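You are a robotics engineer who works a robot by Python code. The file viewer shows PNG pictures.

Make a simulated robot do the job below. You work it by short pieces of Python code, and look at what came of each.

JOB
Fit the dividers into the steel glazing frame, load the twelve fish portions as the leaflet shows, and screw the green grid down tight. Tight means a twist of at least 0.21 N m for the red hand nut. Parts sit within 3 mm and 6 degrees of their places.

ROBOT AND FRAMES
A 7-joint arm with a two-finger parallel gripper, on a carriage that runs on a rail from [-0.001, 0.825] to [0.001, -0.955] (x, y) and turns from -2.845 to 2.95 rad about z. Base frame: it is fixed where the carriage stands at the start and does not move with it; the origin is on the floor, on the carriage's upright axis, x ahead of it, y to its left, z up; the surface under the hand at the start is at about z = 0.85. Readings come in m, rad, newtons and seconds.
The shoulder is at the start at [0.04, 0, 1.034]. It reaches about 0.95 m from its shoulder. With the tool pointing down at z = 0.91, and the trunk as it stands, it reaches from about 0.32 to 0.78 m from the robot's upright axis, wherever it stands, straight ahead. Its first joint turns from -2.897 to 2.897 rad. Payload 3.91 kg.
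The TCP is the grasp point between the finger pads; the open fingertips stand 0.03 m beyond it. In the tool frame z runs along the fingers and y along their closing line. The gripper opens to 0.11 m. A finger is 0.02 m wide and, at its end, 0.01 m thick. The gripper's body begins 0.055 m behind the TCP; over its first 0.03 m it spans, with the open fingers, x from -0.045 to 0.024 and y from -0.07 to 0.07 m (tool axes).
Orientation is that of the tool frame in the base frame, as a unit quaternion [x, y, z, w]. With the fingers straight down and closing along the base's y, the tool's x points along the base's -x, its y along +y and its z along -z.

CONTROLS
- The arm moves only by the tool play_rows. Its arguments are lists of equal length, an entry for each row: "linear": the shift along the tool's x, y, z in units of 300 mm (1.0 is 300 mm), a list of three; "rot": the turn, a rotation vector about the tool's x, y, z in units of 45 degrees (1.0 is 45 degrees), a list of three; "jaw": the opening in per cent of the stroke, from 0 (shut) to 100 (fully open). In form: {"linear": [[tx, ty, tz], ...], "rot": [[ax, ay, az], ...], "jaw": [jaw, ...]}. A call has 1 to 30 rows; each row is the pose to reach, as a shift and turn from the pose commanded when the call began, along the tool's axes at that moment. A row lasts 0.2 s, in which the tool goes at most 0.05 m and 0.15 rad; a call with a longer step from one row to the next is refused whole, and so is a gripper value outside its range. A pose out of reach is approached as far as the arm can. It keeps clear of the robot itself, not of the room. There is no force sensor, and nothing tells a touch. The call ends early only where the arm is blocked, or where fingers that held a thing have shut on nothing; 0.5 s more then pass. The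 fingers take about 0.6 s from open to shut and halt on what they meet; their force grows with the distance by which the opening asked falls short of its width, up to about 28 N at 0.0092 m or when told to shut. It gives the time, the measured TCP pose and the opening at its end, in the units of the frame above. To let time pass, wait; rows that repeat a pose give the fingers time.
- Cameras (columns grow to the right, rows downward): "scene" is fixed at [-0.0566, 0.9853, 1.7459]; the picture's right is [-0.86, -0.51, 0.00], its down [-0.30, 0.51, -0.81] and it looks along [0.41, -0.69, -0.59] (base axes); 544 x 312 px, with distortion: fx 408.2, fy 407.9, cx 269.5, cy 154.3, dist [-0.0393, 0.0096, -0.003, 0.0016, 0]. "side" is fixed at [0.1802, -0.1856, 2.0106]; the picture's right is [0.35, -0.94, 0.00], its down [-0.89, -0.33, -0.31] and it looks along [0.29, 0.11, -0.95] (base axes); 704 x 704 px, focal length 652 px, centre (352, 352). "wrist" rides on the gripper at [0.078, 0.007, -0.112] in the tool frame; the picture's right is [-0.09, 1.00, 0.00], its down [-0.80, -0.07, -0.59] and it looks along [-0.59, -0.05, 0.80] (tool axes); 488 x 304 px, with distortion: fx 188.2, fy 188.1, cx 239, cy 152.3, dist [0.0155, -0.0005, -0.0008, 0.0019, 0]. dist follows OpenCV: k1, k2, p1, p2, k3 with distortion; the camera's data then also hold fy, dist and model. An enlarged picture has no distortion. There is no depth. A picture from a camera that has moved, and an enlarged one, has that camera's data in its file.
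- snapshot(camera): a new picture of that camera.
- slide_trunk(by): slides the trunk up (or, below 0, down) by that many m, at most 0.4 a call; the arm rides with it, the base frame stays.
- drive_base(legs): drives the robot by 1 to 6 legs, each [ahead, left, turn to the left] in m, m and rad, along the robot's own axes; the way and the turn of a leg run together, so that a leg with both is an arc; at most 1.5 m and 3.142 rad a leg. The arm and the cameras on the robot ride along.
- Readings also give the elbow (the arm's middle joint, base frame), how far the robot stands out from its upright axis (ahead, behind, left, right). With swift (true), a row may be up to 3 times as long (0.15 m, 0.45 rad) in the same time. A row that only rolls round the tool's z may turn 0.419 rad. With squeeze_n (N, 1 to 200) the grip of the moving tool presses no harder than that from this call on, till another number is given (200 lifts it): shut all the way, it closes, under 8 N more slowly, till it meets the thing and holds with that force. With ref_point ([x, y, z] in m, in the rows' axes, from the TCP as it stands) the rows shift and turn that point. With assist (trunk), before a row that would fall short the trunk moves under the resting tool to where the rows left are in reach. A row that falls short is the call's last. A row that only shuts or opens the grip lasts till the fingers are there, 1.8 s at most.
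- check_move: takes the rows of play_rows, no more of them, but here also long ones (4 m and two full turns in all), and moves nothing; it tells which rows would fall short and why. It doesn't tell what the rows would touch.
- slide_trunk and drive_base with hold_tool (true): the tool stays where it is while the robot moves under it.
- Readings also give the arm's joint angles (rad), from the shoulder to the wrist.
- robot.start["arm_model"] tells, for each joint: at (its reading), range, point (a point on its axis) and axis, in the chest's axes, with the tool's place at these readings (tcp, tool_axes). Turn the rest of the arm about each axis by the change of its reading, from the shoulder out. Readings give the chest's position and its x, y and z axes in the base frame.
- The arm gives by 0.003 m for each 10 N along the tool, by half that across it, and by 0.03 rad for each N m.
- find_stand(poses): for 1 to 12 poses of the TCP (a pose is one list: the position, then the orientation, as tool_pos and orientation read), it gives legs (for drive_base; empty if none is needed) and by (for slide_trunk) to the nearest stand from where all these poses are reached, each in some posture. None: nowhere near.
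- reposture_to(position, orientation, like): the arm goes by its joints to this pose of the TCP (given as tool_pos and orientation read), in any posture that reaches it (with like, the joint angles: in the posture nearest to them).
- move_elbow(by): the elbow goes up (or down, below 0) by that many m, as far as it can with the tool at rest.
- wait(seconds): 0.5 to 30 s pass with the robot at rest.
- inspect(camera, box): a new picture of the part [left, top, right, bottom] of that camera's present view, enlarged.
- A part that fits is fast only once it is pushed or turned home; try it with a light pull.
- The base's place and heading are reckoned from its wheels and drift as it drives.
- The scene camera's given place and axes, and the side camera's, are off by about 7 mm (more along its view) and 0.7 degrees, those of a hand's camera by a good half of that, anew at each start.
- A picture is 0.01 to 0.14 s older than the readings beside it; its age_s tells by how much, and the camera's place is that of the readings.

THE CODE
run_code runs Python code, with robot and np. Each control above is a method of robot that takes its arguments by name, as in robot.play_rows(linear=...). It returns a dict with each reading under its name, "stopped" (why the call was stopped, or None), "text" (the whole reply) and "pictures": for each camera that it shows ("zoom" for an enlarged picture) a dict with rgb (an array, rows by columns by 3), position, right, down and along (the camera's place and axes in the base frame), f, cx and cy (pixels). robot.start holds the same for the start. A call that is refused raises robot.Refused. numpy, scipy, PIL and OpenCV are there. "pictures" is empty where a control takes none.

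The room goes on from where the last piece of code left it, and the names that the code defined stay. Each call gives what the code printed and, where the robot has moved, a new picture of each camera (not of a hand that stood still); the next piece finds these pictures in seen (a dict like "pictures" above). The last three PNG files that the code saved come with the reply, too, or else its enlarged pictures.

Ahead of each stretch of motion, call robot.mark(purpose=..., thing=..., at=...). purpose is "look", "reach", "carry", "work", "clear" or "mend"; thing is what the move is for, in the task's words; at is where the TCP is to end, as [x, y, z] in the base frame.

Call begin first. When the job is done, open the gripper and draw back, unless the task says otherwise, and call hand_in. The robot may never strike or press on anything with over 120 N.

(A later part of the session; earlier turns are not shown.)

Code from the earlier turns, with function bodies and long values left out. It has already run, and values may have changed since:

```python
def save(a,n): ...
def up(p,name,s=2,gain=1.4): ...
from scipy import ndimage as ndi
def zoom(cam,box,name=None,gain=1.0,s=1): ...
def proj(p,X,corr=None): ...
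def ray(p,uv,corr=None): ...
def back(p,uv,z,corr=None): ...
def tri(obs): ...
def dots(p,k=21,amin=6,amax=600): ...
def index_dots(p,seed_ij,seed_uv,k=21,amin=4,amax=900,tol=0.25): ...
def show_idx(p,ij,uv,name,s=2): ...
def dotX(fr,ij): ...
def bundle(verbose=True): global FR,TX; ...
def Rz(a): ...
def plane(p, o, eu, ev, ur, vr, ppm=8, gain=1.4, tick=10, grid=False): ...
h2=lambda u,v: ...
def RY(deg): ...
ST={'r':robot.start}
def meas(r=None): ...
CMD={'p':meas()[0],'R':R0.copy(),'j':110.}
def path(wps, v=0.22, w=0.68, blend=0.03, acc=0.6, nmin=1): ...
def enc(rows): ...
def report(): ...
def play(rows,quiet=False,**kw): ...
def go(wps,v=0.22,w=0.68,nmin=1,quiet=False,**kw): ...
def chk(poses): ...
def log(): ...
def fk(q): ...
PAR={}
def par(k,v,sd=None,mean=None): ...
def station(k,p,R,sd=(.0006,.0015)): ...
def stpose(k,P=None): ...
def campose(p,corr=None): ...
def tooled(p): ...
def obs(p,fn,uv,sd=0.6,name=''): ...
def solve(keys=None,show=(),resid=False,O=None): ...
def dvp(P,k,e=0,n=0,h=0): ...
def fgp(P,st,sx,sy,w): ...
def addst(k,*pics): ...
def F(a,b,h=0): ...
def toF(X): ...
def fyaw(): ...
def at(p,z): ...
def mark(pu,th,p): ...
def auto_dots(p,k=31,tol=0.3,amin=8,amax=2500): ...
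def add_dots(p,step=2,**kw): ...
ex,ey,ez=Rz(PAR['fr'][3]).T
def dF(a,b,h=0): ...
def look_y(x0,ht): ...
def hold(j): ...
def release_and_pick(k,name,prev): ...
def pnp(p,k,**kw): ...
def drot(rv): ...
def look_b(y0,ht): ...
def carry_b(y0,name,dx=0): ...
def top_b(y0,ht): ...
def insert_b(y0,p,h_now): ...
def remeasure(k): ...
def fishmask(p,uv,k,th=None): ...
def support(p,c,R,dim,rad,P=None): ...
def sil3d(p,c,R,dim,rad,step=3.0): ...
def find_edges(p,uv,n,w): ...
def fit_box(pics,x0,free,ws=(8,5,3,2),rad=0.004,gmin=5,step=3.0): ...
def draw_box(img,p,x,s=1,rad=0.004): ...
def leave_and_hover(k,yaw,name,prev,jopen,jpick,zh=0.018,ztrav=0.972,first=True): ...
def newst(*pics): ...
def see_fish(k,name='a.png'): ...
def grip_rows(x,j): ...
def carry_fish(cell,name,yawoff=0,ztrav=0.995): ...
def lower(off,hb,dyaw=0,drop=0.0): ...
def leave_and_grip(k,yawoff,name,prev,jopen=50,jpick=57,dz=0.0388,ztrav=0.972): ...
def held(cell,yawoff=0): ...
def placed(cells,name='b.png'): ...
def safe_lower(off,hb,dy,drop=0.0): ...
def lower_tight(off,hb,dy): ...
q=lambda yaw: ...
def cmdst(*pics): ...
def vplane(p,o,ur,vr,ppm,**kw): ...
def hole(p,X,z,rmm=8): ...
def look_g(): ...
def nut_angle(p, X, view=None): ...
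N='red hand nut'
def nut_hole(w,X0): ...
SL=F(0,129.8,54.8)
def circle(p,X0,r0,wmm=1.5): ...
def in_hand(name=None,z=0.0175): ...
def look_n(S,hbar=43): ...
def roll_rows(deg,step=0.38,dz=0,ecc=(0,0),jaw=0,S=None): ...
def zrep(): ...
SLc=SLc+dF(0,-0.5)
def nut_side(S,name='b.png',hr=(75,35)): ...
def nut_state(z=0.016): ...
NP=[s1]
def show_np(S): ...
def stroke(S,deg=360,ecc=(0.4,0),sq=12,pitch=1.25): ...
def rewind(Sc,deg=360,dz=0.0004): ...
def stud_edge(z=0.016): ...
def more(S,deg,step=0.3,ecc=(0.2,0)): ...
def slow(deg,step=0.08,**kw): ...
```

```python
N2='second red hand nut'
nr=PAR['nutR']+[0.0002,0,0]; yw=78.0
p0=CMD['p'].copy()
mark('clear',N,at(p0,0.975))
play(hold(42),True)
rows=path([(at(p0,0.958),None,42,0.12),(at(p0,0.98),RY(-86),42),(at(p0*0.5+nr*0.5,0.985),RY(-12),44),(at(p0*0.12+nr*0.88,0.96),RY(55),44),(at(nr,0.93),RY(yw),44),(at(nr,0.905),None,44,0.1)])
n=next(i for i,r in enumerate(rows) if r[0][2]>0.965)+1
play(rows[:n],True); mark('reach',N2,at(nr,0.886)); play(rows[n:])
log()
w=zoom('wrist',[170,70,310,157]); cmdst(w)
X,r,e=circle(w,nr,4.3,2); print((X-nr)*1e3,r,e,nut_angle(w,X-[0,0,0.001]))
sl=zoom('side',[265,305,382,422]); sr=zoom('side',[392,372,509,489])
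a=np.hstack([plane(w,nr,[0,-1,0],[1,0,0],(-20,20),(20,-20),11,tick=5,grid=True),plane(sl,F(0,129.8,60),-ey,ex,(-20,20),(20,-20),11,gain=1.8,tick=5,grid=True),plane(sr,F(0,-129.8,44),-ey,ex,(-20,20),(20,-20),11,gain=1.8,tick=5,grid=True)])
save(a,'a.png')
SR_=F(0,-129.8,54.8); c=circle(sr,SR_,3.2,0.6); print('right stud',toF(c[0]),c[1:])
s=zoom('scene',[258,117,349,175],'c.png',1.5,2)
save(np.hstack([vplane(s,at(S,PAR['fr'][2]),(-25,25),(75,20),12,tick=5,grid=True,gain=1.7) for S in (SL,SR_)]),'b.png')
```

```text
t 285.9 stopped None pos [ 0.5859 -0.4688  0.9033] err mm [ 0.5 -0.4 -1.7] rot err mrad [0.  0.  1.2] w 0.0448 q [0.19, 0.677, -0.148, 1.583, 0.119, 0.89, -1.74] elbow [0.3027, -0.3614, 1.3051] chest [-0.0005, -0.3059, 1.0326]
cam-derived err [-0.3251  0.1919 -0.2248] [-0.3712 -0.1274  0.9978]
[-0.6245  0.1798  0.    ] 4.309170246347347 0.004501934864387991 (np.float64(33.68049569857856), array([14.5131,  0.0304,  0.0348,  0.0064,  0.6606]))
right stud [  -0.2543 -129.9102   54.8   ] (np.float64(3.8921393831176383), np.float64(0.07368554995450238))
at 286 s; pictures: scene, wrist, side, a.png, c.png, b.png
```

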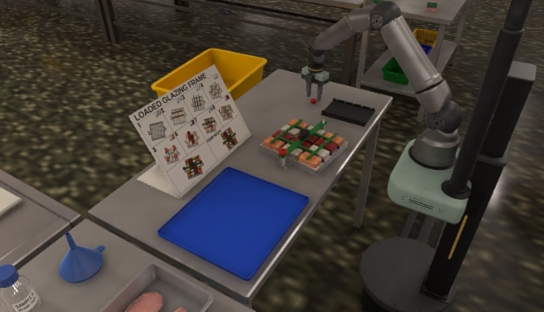

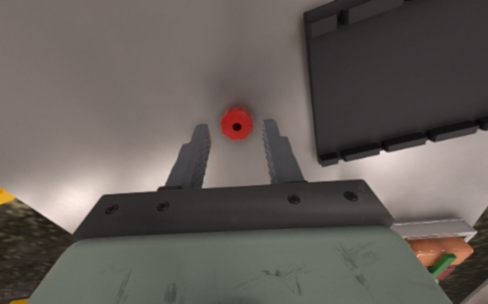

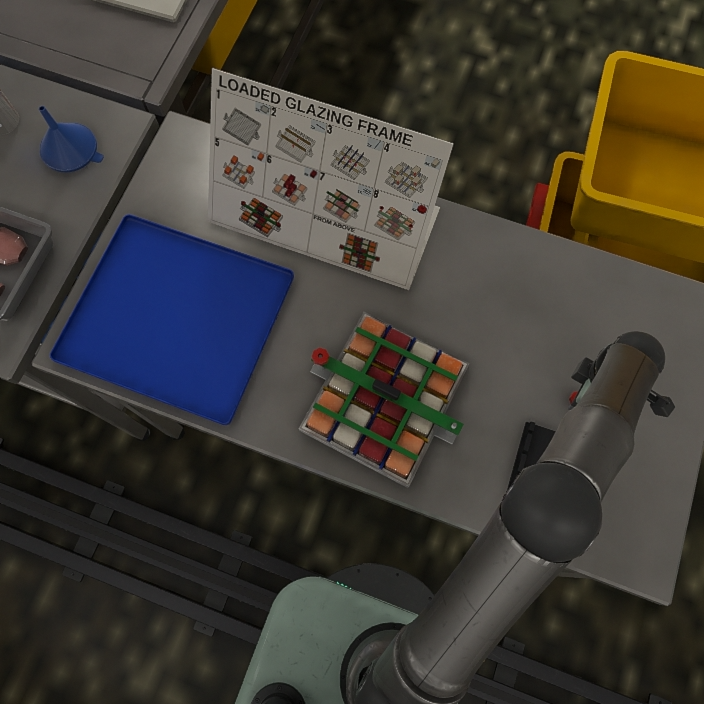

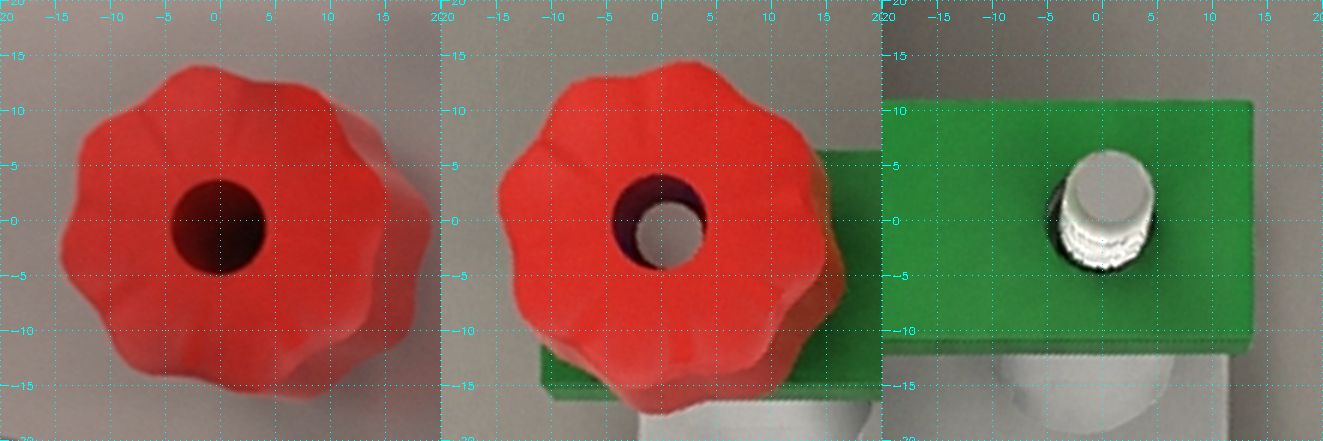

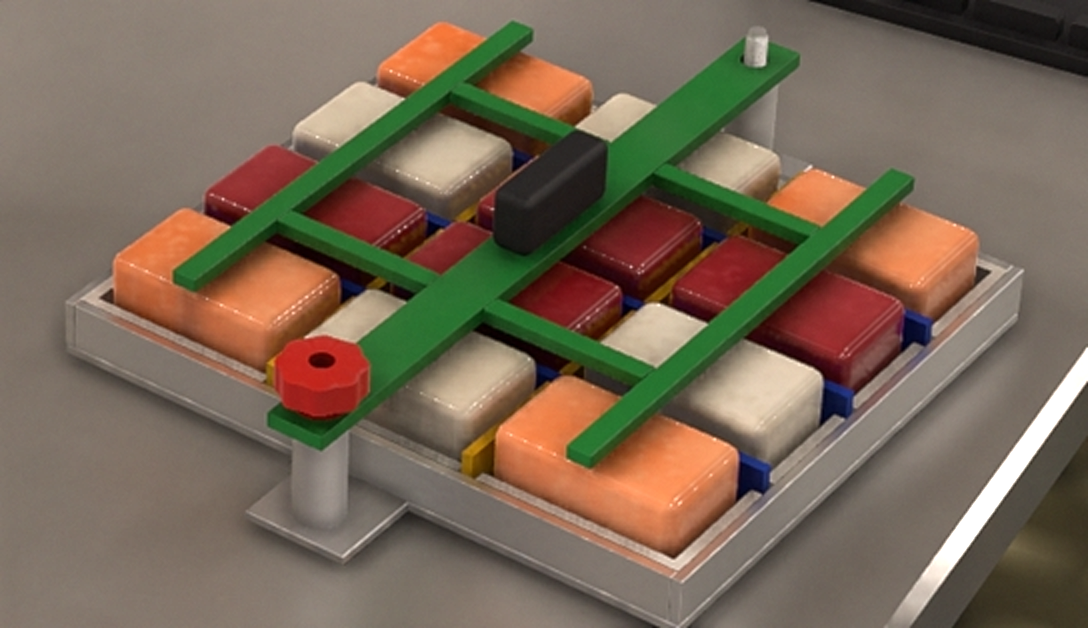

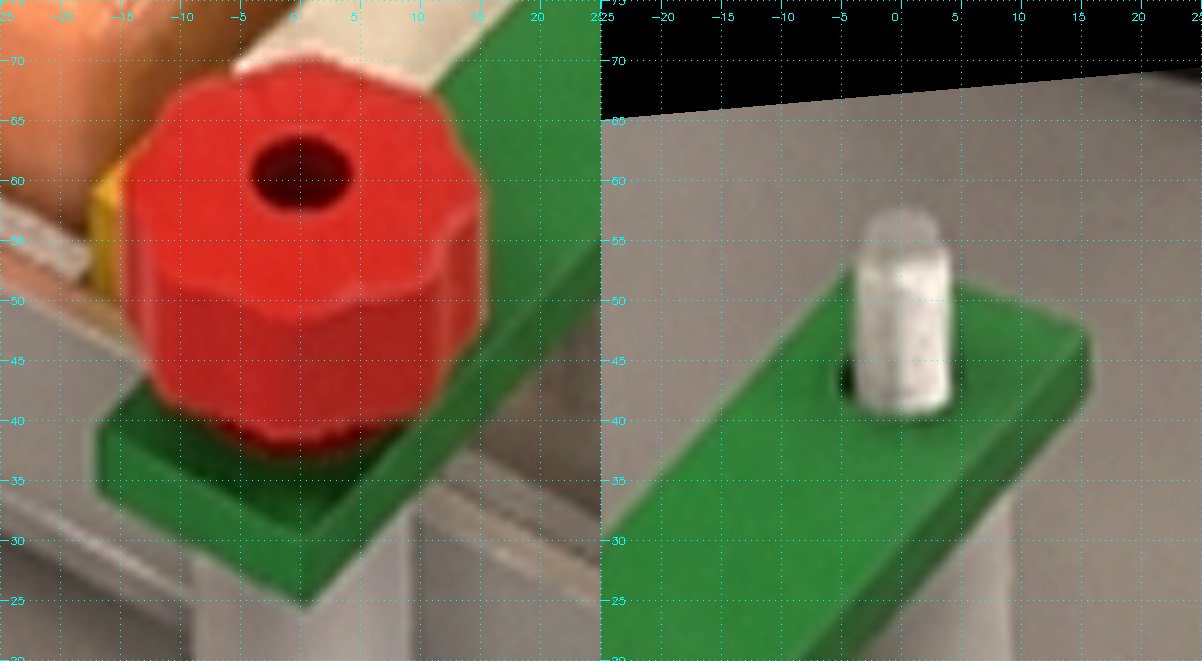

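```python
g=nr+[-0.0005,0.0002,0]
rows=path([(at(g,0.8858),RY(78.6),40,0.06)])
play(rows+[(rows[-1][0],rows[-1][1],0)],squeeze_n=20)
assert 0.026<ST['r']['gripper_width']<0.031
zg_=zrep(); zn=zg_-0.867; w,X=in_hand(z=zn)
p0=CMD['p'].copy()
mark('carry',N2,at(SR_,0.939))
go([(at(p0,0.90),None,0,0.1),(at(p0,0.95),RY(88),0),(at(p0*0.6+SR_*0.4,0.985),RY(118),0),(at(SR_,0.985),RY(158),0)])
log(); w,X=in_hand(z=zn)
w=zoom('wrist',[150,50,330,162],'a.png',1.2,2); cmdst(w)
save(plane(w,SR_,-ey,ex,(-20,20),(20,-20),14,tick=5,grid=True),'b.png')
```

```text
t 288.0 stopped None pos [ 0.5853 -0.4674  0.8834] err mm [ 0.4  0.8 -2.4] rot err mrad [-0.3 -2.8  4.8] w 0.0271 q [0.18, 0.709, -0.161, 1.593, 0.141, 0.848, -1.77] elbow [0.31, -0.3605, 1.2974] chest [-0.0002, -0.3051, 1.0334]
cam-derived err [ 0.1563  0.1527 -1.4549] [-1.0153 -0.9656  5.3568]
z [883.4 884.3 883.3] mean 883.67
nut in hand [ 1.5274 -0.0735 16.6734] 4.33 0.01
t 291.0 stopped None pos [ 0.4523 -0.2702  0.9846] err mm [ 0.8 -0.1 -0.4] rot err mrad [ 2.  -0.4  3.7] w 0.0271 q [0.108, 0.216, 0.211, 2.077, -0.059, 0.853, -2.621] elbow [0.1594, -0.3113, 1.3989] chest [-0.0002, -0.305, 1.0334]
cam-derived err [-0.2196  0.2677 -0.1218] [-0.0526 -3.1592  4.6653]
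nut in hand [ 1.5485 -0.0694 16.6734] 4.33 0.01
at 291 s; pictures: scene, wrist, side, a.png, b.png
```

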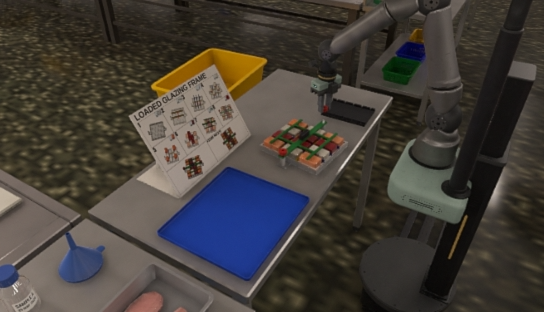

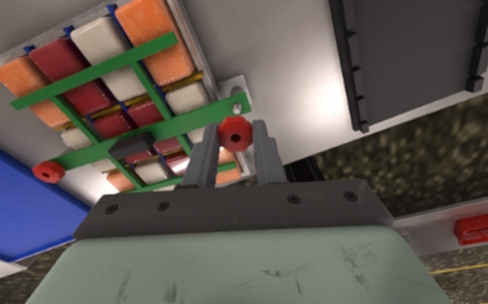

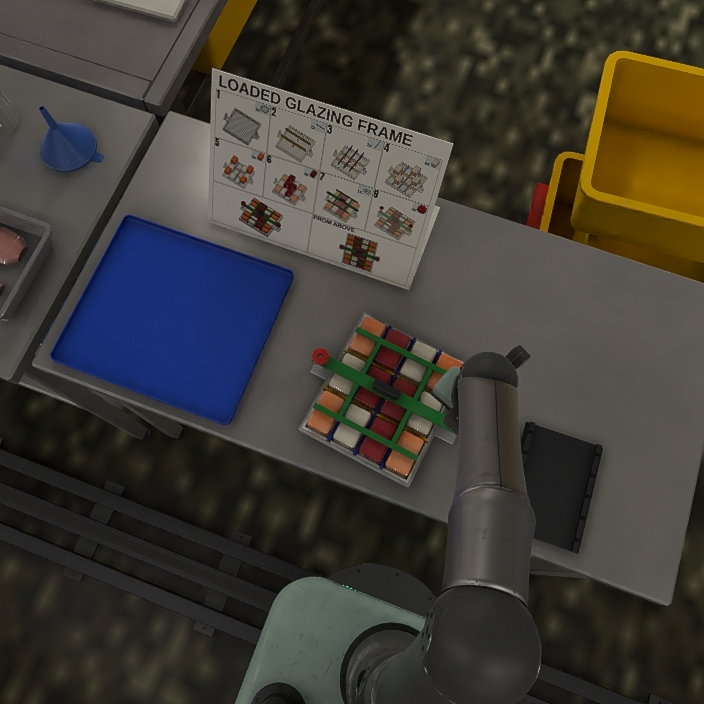

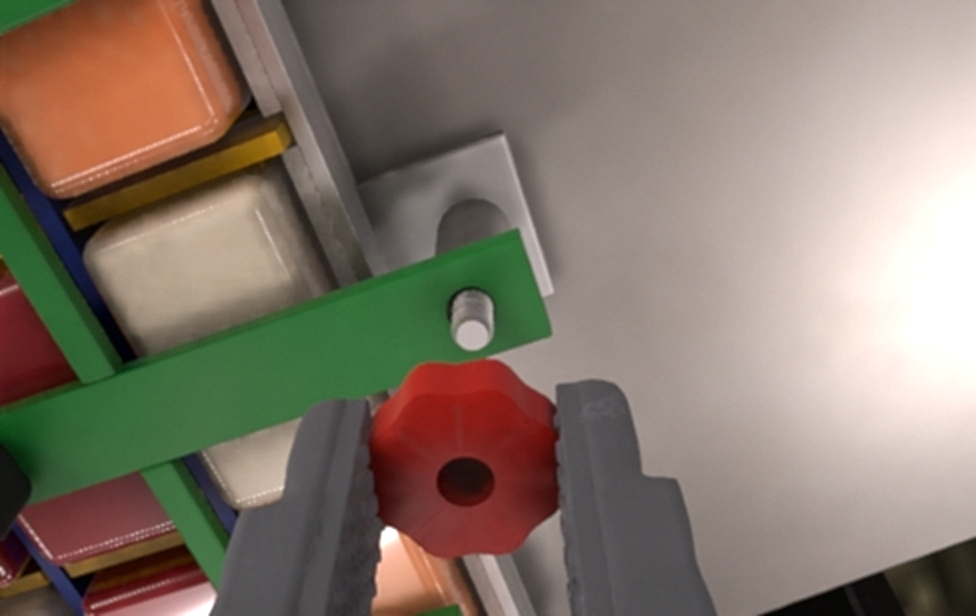

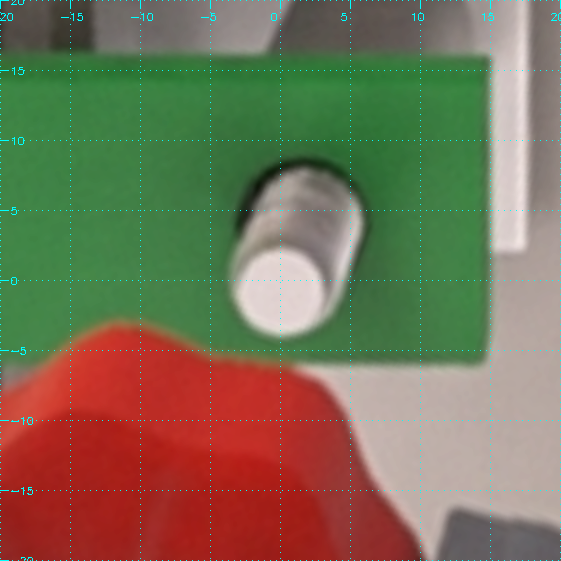

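```python
Rn=RY(170); SRc=SR_+dF(-0.5,0); tg=SRc-Rn@np.array([1.3e-3,0,0])
go([(at(tg,0.957),Rn,0,0.06),(at(tg,0.9495),None,0,0.03)])
zrep(); w,X=in_hand(z=zn); s,w=look_n(SR_,43.4)
```

```text
t 292.6 stopped None pos [ 0.4498 -0.2713  0.9478] err mm [ 0.1 -1.5 -1.7] rot err mrad [0.2 2.  4.3] w 0.0271 q [0.131, 0.278, 0.239, 2.119, -0.094, 0.756, -2.8] elbow [0.1785, -0.3123, 1.3906] chest [-0.0001, -0.3051, 1.0334]
cam-derived err [ 0.4788 -0.4169 -1.2542] [-0.195  -0.6642  3.0763]
z [947.8 948.2 947.2] mean 947.73
nut in hand [ 1.5471 -0.0701 16.6734] 4.33 0.01
at 293 s; pictures: scene, wrist, side, c.png, a.png
```

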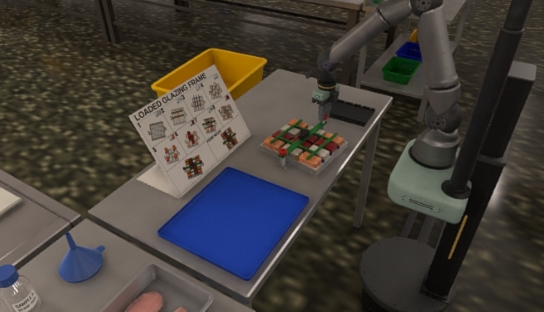

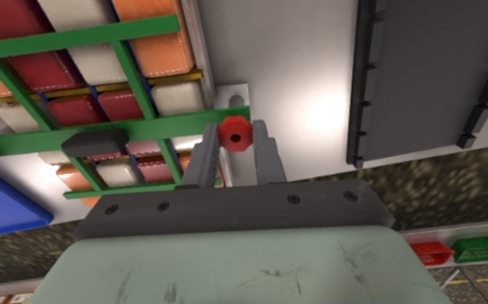

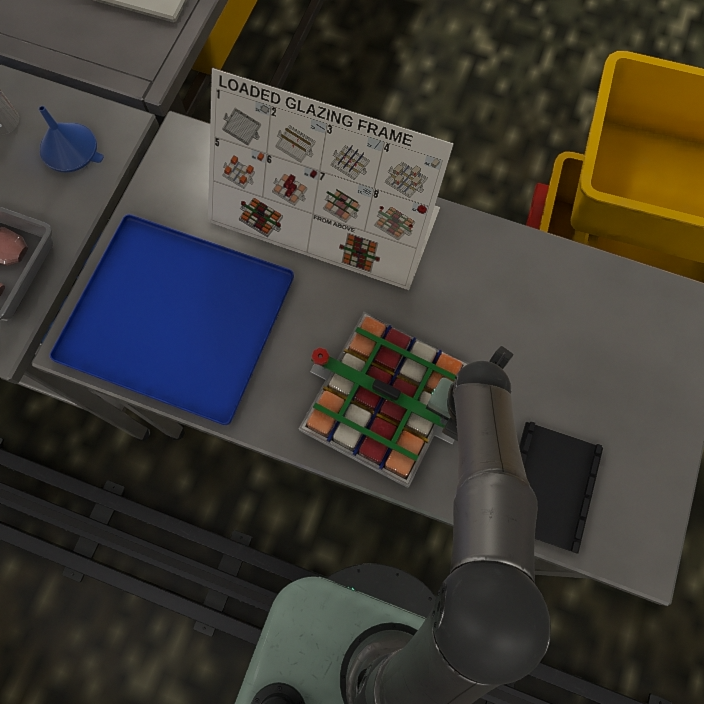

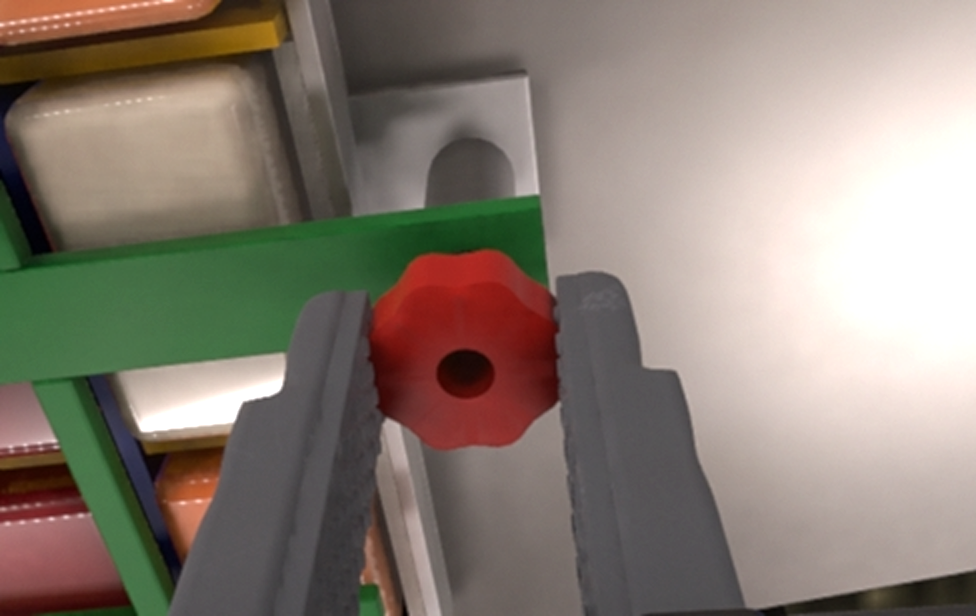

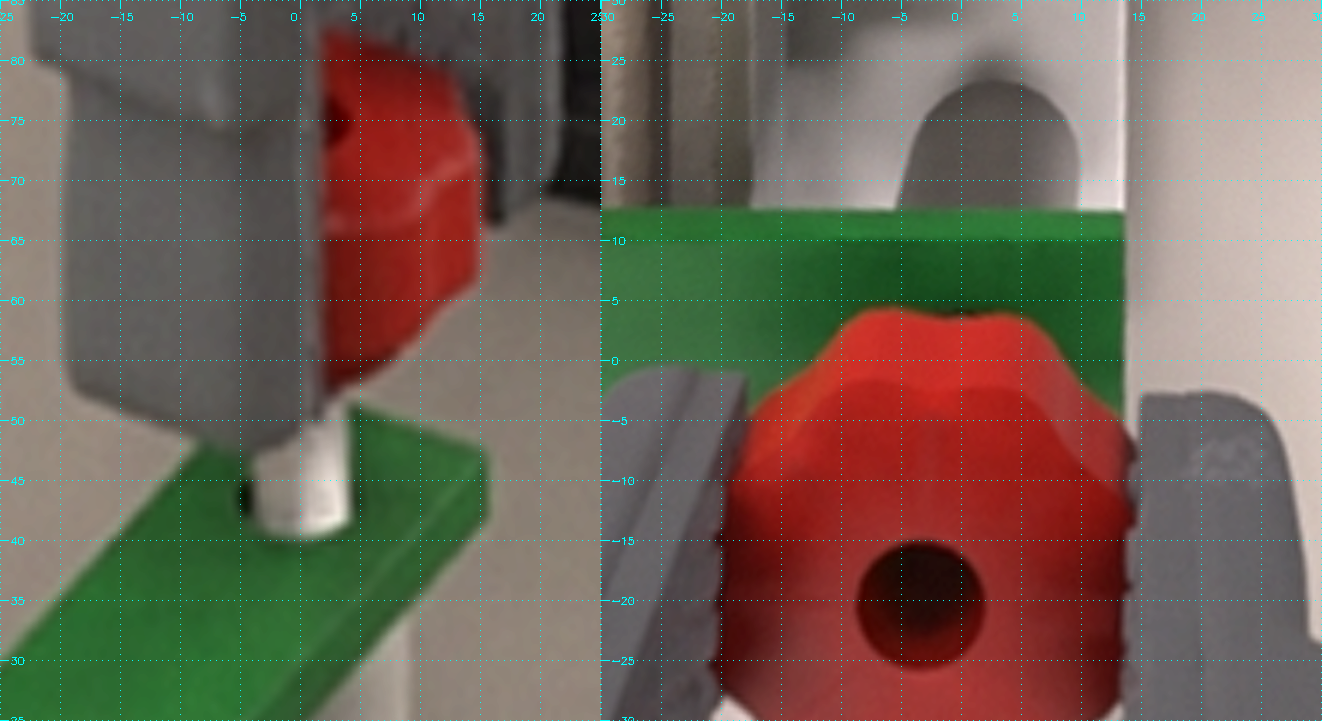

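```python
p=CMD['p']+dF(0.1,0.2)
go([(at(p,0.9382),None,0,0.015)])
z1=zrep(); w,X=in_hand(z=zn)
assert z1<0.9412
rows=roll_rows(-360,0.36,ecc=(1.3,0),dz=-0.0005)
t=robot.check_move(**enc(rows))['text']; print(t); assert 'every row' in t
SRc=CMD['p']+CMD['R']@np.array([1.3e-3,0,0])
NP=[nut_side(SR_)]
mark('work',N2,at(SR_,0.934))
play(rows); zrep(); nut_state(); stud_edge(); NP.append(nut_side(SR_)); show_np(SR_)
```

```text
t 293.9 stopped None pos [ 0.4498 -0.2707  0.9392] err mm [-0.1 -1.1  1. ] rot err mrad [0.  0.  4.3] w 0.0271 q [0.127, 0.295, 0.237, 2.128, -0.101, 0.73, -2.791] elbow [0.186, -0.3163, 1.3845] chest [-0.0003, -0.3051, 1.0335]
cam-derived err [ 0.5148 -0.3788  2.2623] [0.9562 0.5661 3.142 ]
z [939.2 940.5 937.9] mean 939.2
nut in hand [ 1.6002 -0.0612 16.6734] 4.32 0.01
would fall short: row 10, 11, 12, 13, 14, 15 (row 10: joint 6, 7 at its end (1 is at the shoulder); short by 0.001 m and 1.676 rad; another posture of the arm reaches the last pose; with assist the robot looks for a place from which the rows are in reach)
Traceback (most recent call last):
  File "code76", line 7, in <module>
    t=robot.check_move(**enc(rows))['text']; print(t); assert 'every row' in t
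                                                              ^^^^^^^^^^^^^^^^
AssertionError
at 294 s; pictures: scene, wrist, side, 539_zoom.png, 540_zoom.png
```

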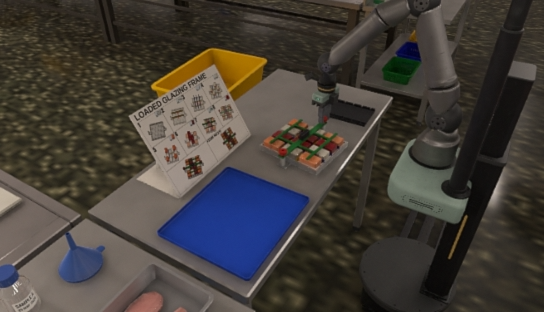

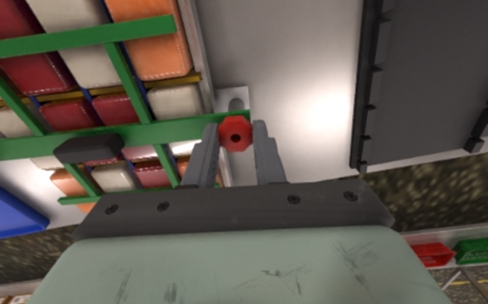

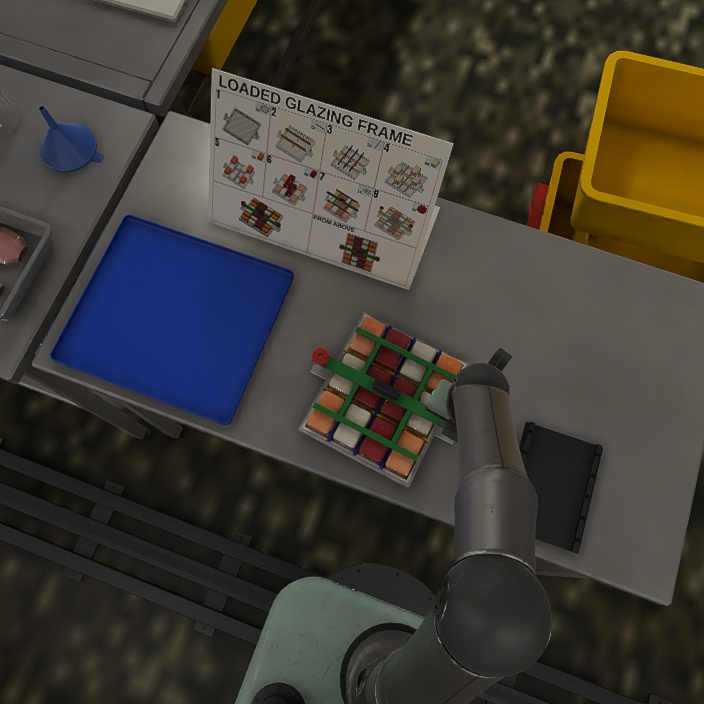

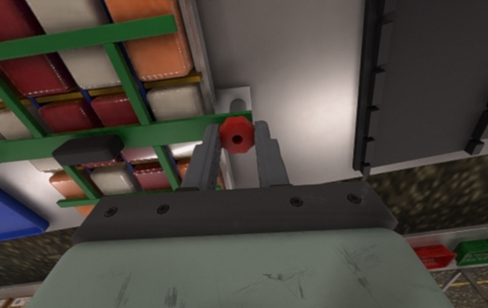

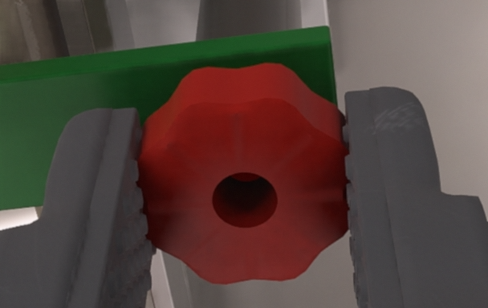

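```python
def enc_unw(rows):
    e=enc(rows); r=np.array(e['rot']); r[:,2]=np.unwrap(r[:,2],period=8); e['rot']=r.tolist(); return e
t=robot.check_move(**enc_unw(rows))['text']; print(t); assert 'every row' in t
SRc=CMD['p']+CMD['R']@np.array([1.3e-3,0,0])
NP=[nut_side(SR_)]
mark('work',N2,at(SR_,0.934))
play(rows); zrep(); nut_state(); stud_edge(); NP.append(nut_side(SR_)); show_np(SR_)
```

```text
every row is in reach
t 298.1 stopped None pos [ 0.4514 -0.2704  0.9378] err mm [ 1.5 -0.8  0.1] rot err mrad [-0.2 -2.  -3.7] w 0.0271 q [-0.998, 0.534, -1.115, 2.131, 0.646, 0.866, 2.813] elbow [0.1798, -0.1481, 1.3502] chest [-0.0003, -0.305, 1.0331]
cam-derived err [ 1.1277 -0.8434  0.4482] [ 0.7812 -3.5552 -4.2087]
z [937.8 938.1 936.8] mean 937.58
nut in hand [ 2.0518 -0.0125 16.    ] 4.3 0.01
nut angle in hand 0.28 yaw lag mrad -4.0 w 0.0271
stud edge at 2.2
at 298 s; pictures: scene, wrist, side, b.png, a.png
```

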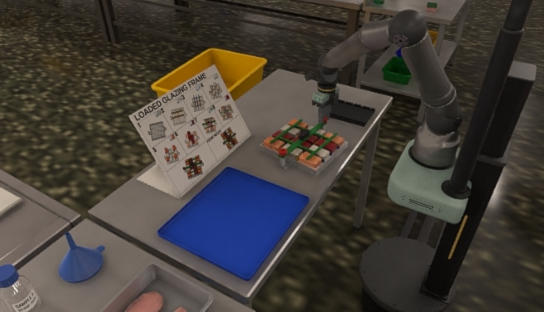

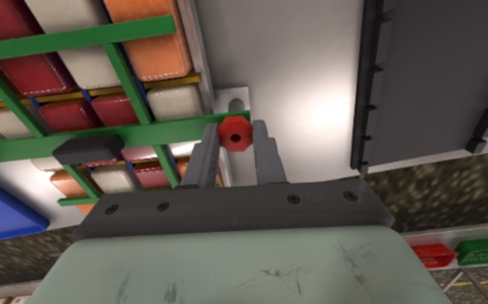

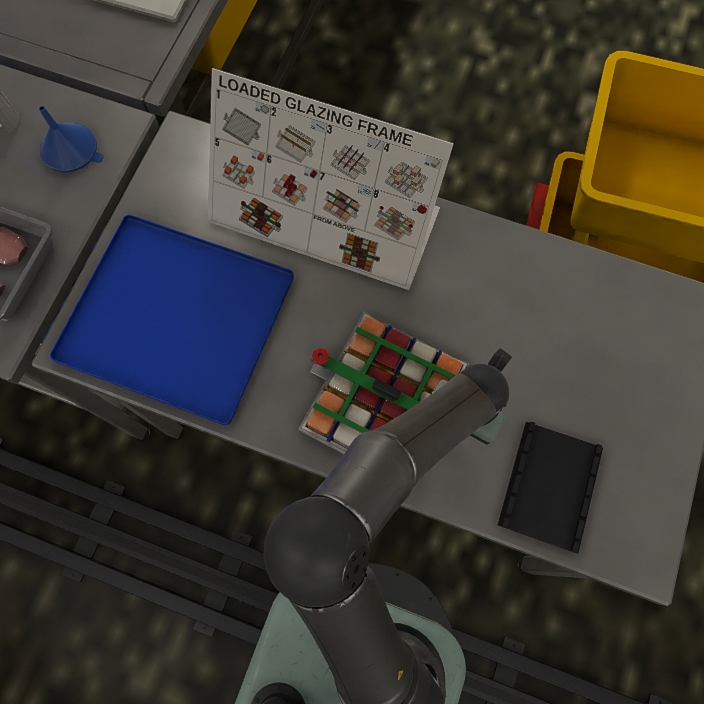

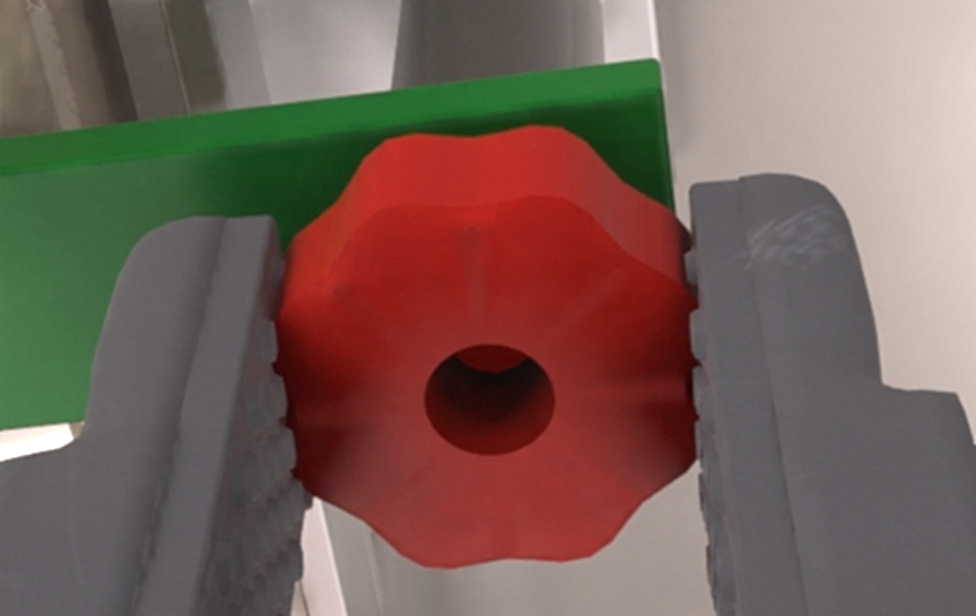

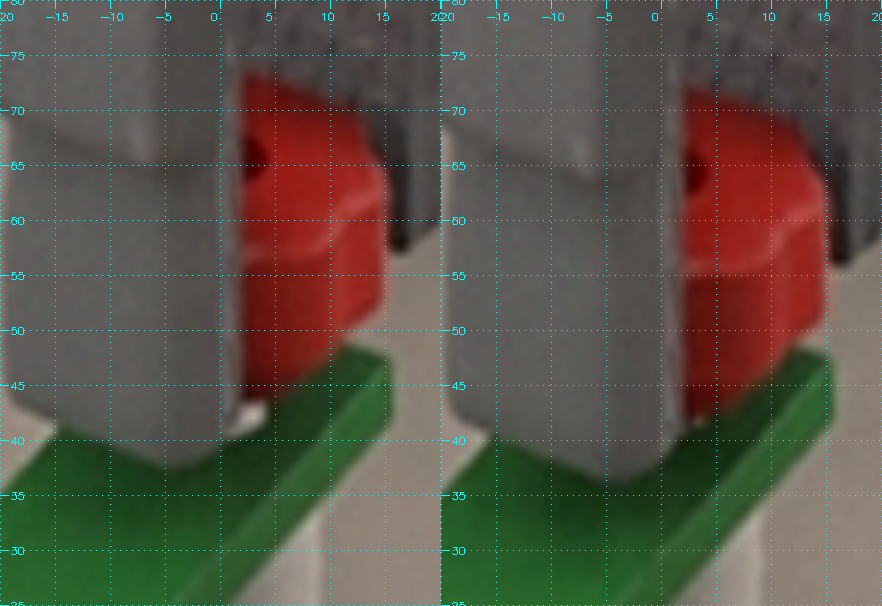

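```python
for i in range(2):
    rewind(SRc,dz=0.0006 if i==0 else 0.0); a=stroke(SR_,ecc=(0.2,0)); se=stud_edge()
    if abs(a)>2: break
```

```text
t 307.7 stopped None pos [ 0.4528 -0.2722  0.9351] err mm [ 1.7 -2.4 -2. ] rot err mrad [ 4.  -0.3  2.3] w 0.0275 q [-0.988, 0.545, -1.11, 2.124, 0.656, 0.871, 2.798] elbow [0.1848, -0.1474, 1.3492] chest [-0.0002, -0.3051, 1.0334]
cam-derived err [ 1.7402 -0.5659 -1.8107] [ 3.1103 -1.6441  5.1865]
z [935.1 935.2 935.2] mean 935.18
nut in hand [-0.4038 -0.0725 16.    ] 4.32 0.01
nut angle in hand -0.01 yaw lag mrad 3.7 w 0.0275
stud edge at 1.65
t 317.1 stopped None pos [ 0.4527 -0.2715  0.9345] err mm [ 1.6 -1.7 -1.3] rot err mrad [ 3.8 -2.3  2.3] w 0.0272 q [-0.976, 0.534, -1.089, 2.126, 0.644, 0.859, 2.812] elbow [0.1865, -0.1529, 1.3497] chest [0.0002, -0.3055, 1.0331]
cam-derived err [ 1.9203 -0.6672 -1.6783] [ 2.6203 -1.7486  1.8315]
z [934.5 934.1 933.7] mean 934.12
nut in hand [-0.8684 -0.1179 16.    ] 4.34 0.03
nut angle in hand -0.27 yaw lag mrad 2.1 w 0.0272
stud edge at 0.95
at 317 s; pictures: scene, wrist, side, b.png, a.png
```

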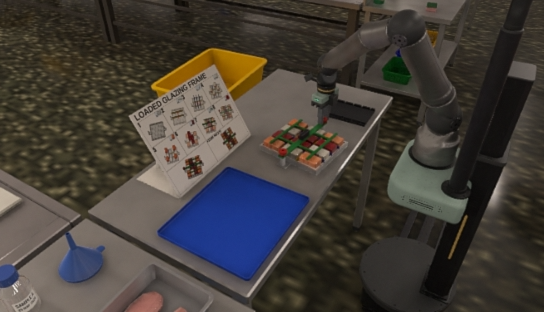

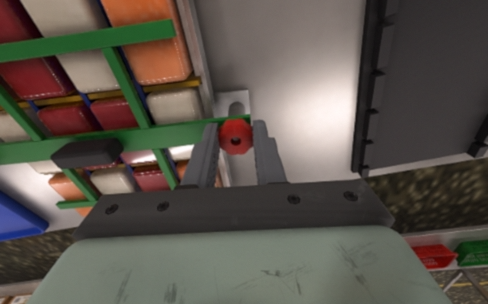

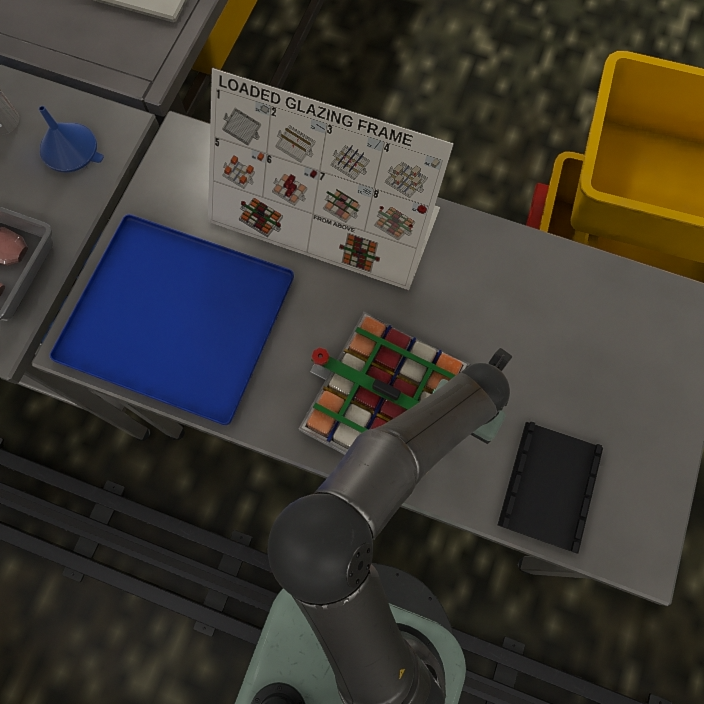

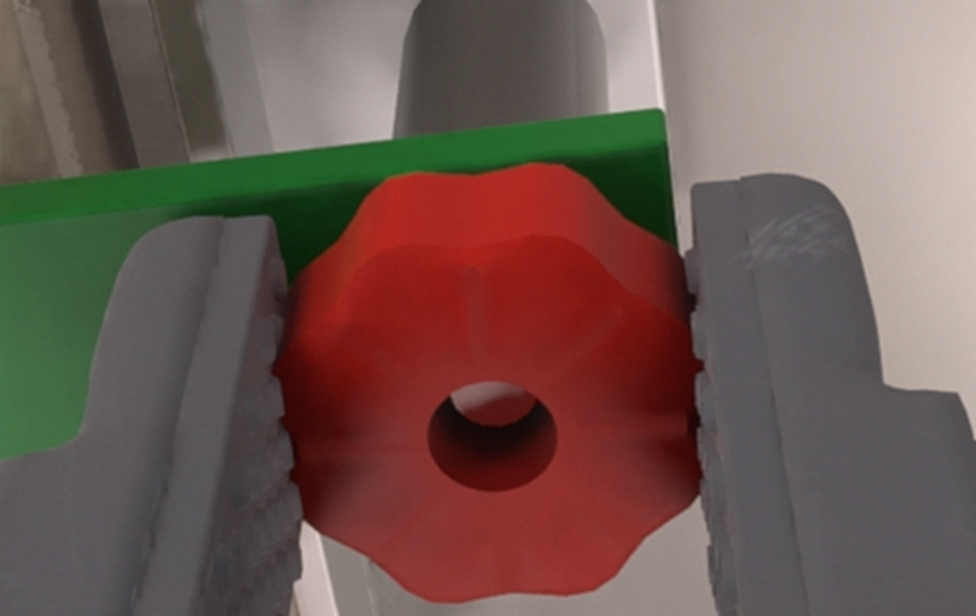

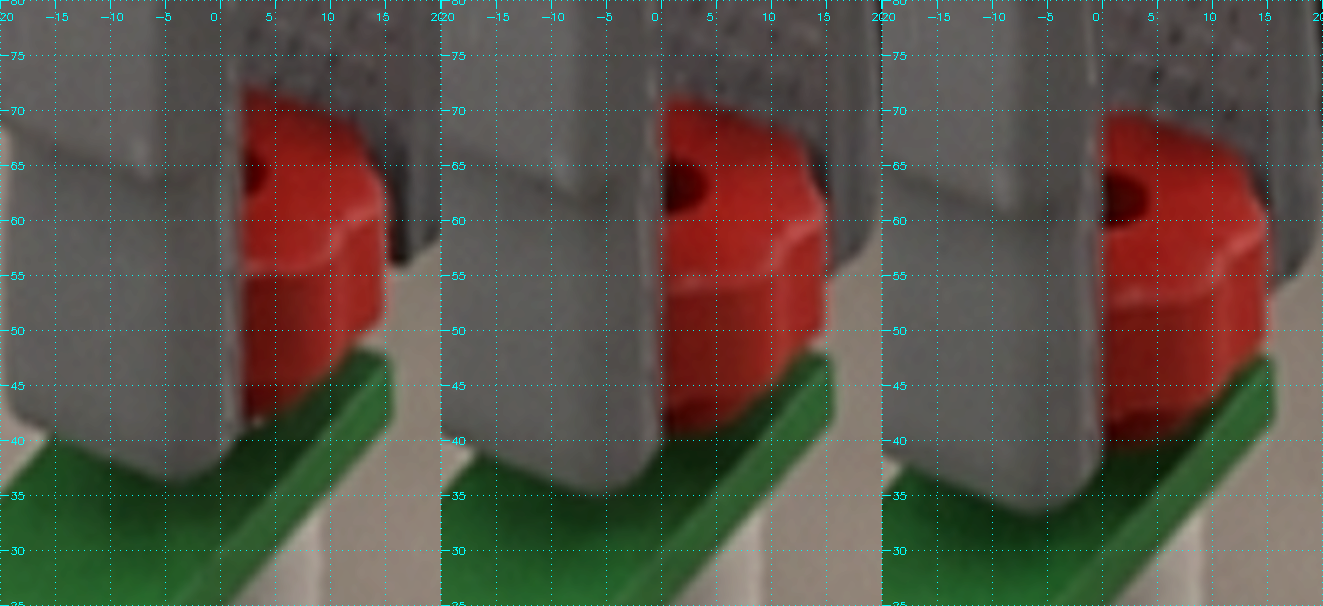

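```python
SRc=SRc+[-0.0005,0.0003,0]
rewind(SRc,dz=0.0); a=stroke(SR_,ecc=(0,0)); se=stud_edge()
```

```text
t 326.5 stopped None pos [ 0.4513 -0.2705  0.9347] err mm [ 0.7 -1.   0.1] rot err mrad [ 1.6 -4.2 -1.7] w 0.0273 q [-0.988, 0.541, -1.103, 2.131, 0.654, 0.855, 2.806] elbow [0.185, -0.1478, 1.3509] chest [0.0009, -0.3071, 1.0335]
cam-derived err [ 1.1874 -1.0594 -1.1914] [-0.1438 -4.4929 -1.0504]
z [934.7 933.4 933.4] mean 933.84
nut in hand [ 0.4732 -0.0056 16.    ] 4.33 0.04
nut angle in hand -0.14 yaw lag mrad -1.4 w 0.0273
stud edge at 0.1
at 327 s; pictures: scene, wrist, side, b.png, a.png
```

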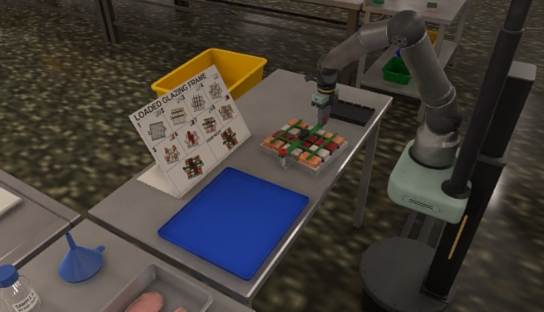

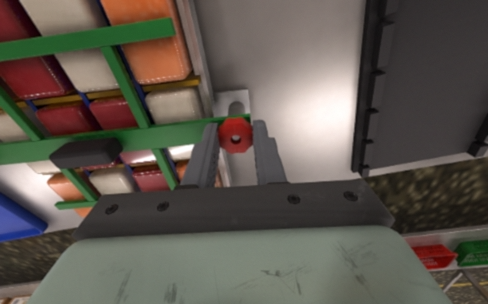

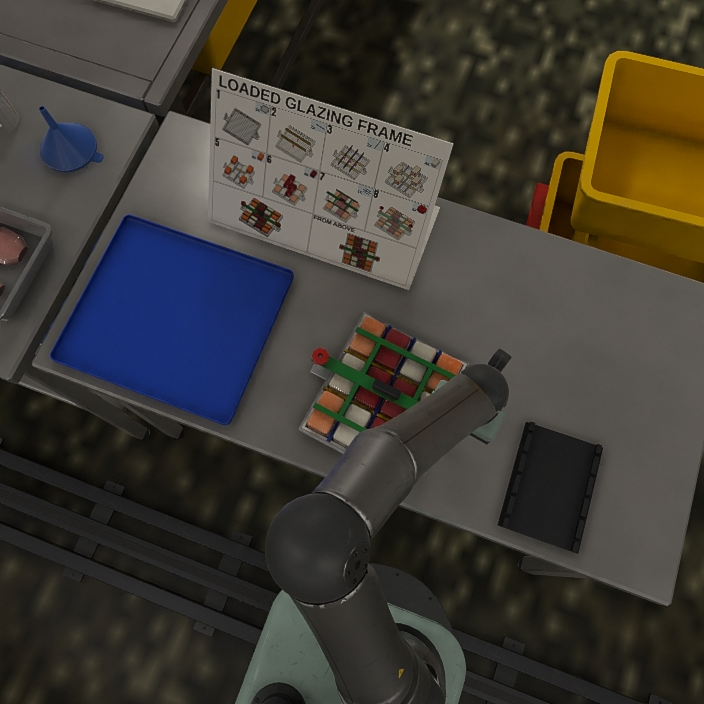

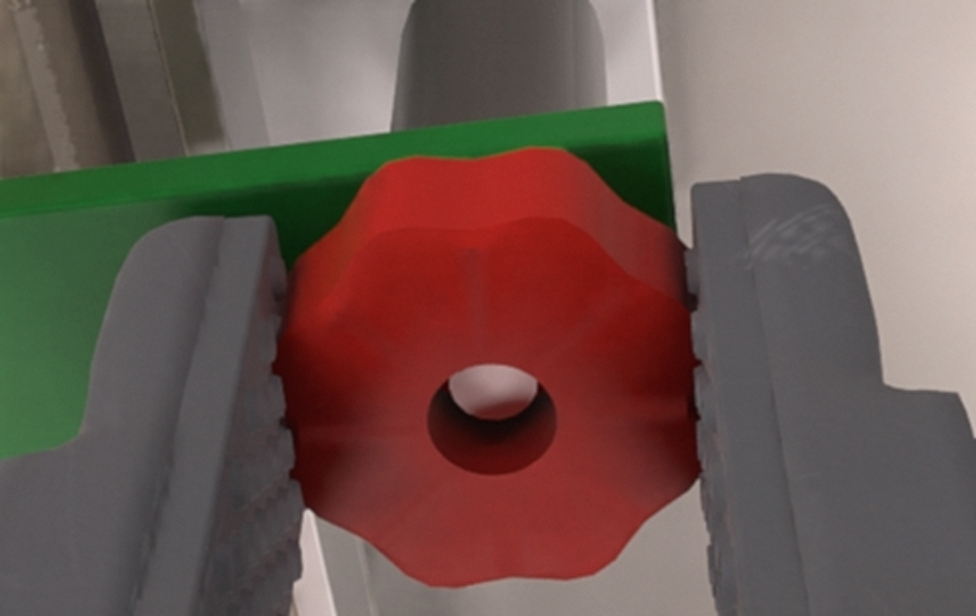

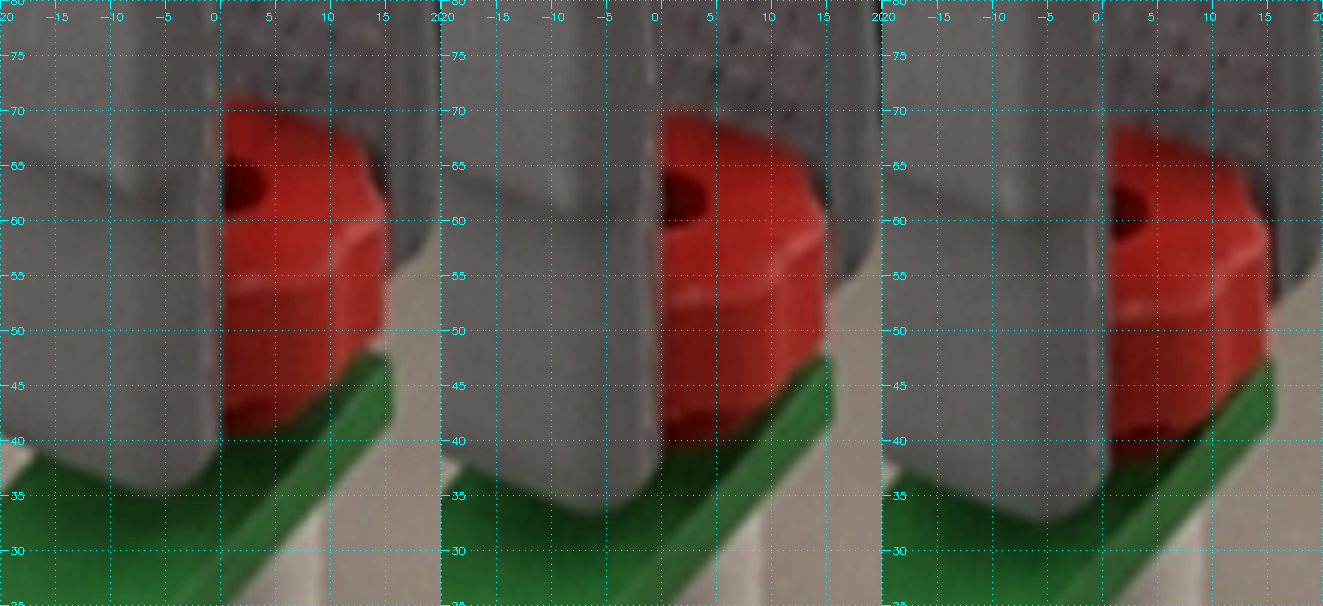

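```python
rewind(SRc,deg=90,dz=0.0)
play(hold(0),True,squeeze_n=22)
a=slow(31,0.1)
```

```text
t 331.0 stopped None pos [ 0.4516 -0.2703  0.9344] err mm [ 1.  -0.8 -0.2] rot err mrad [ 5.1 -6.4 24.7] w 0.0272 q [-0.789, 0.408, -0.829, 2.131, 0.44, 0.771, 1.943] elbow [0.1841, -0.2043, 1.3703] chest [0.001, -0.3068, 1.0334]
cam-derived err [ 0.9913 -0.7968 -1.4105] [ 4.2137 -5.9503 25.8831]
z [934.4 933.1 933.7] mean 933.76
nut in hand [ 0.3558 -0.0384 16.    ] 4.32 0.04
nut angle in hand -3.23 yaw lag mrad 25.3 w 0.0272
stud edge at 0.05
at 331 s; pictures: scene, wrist, side, b.png
```

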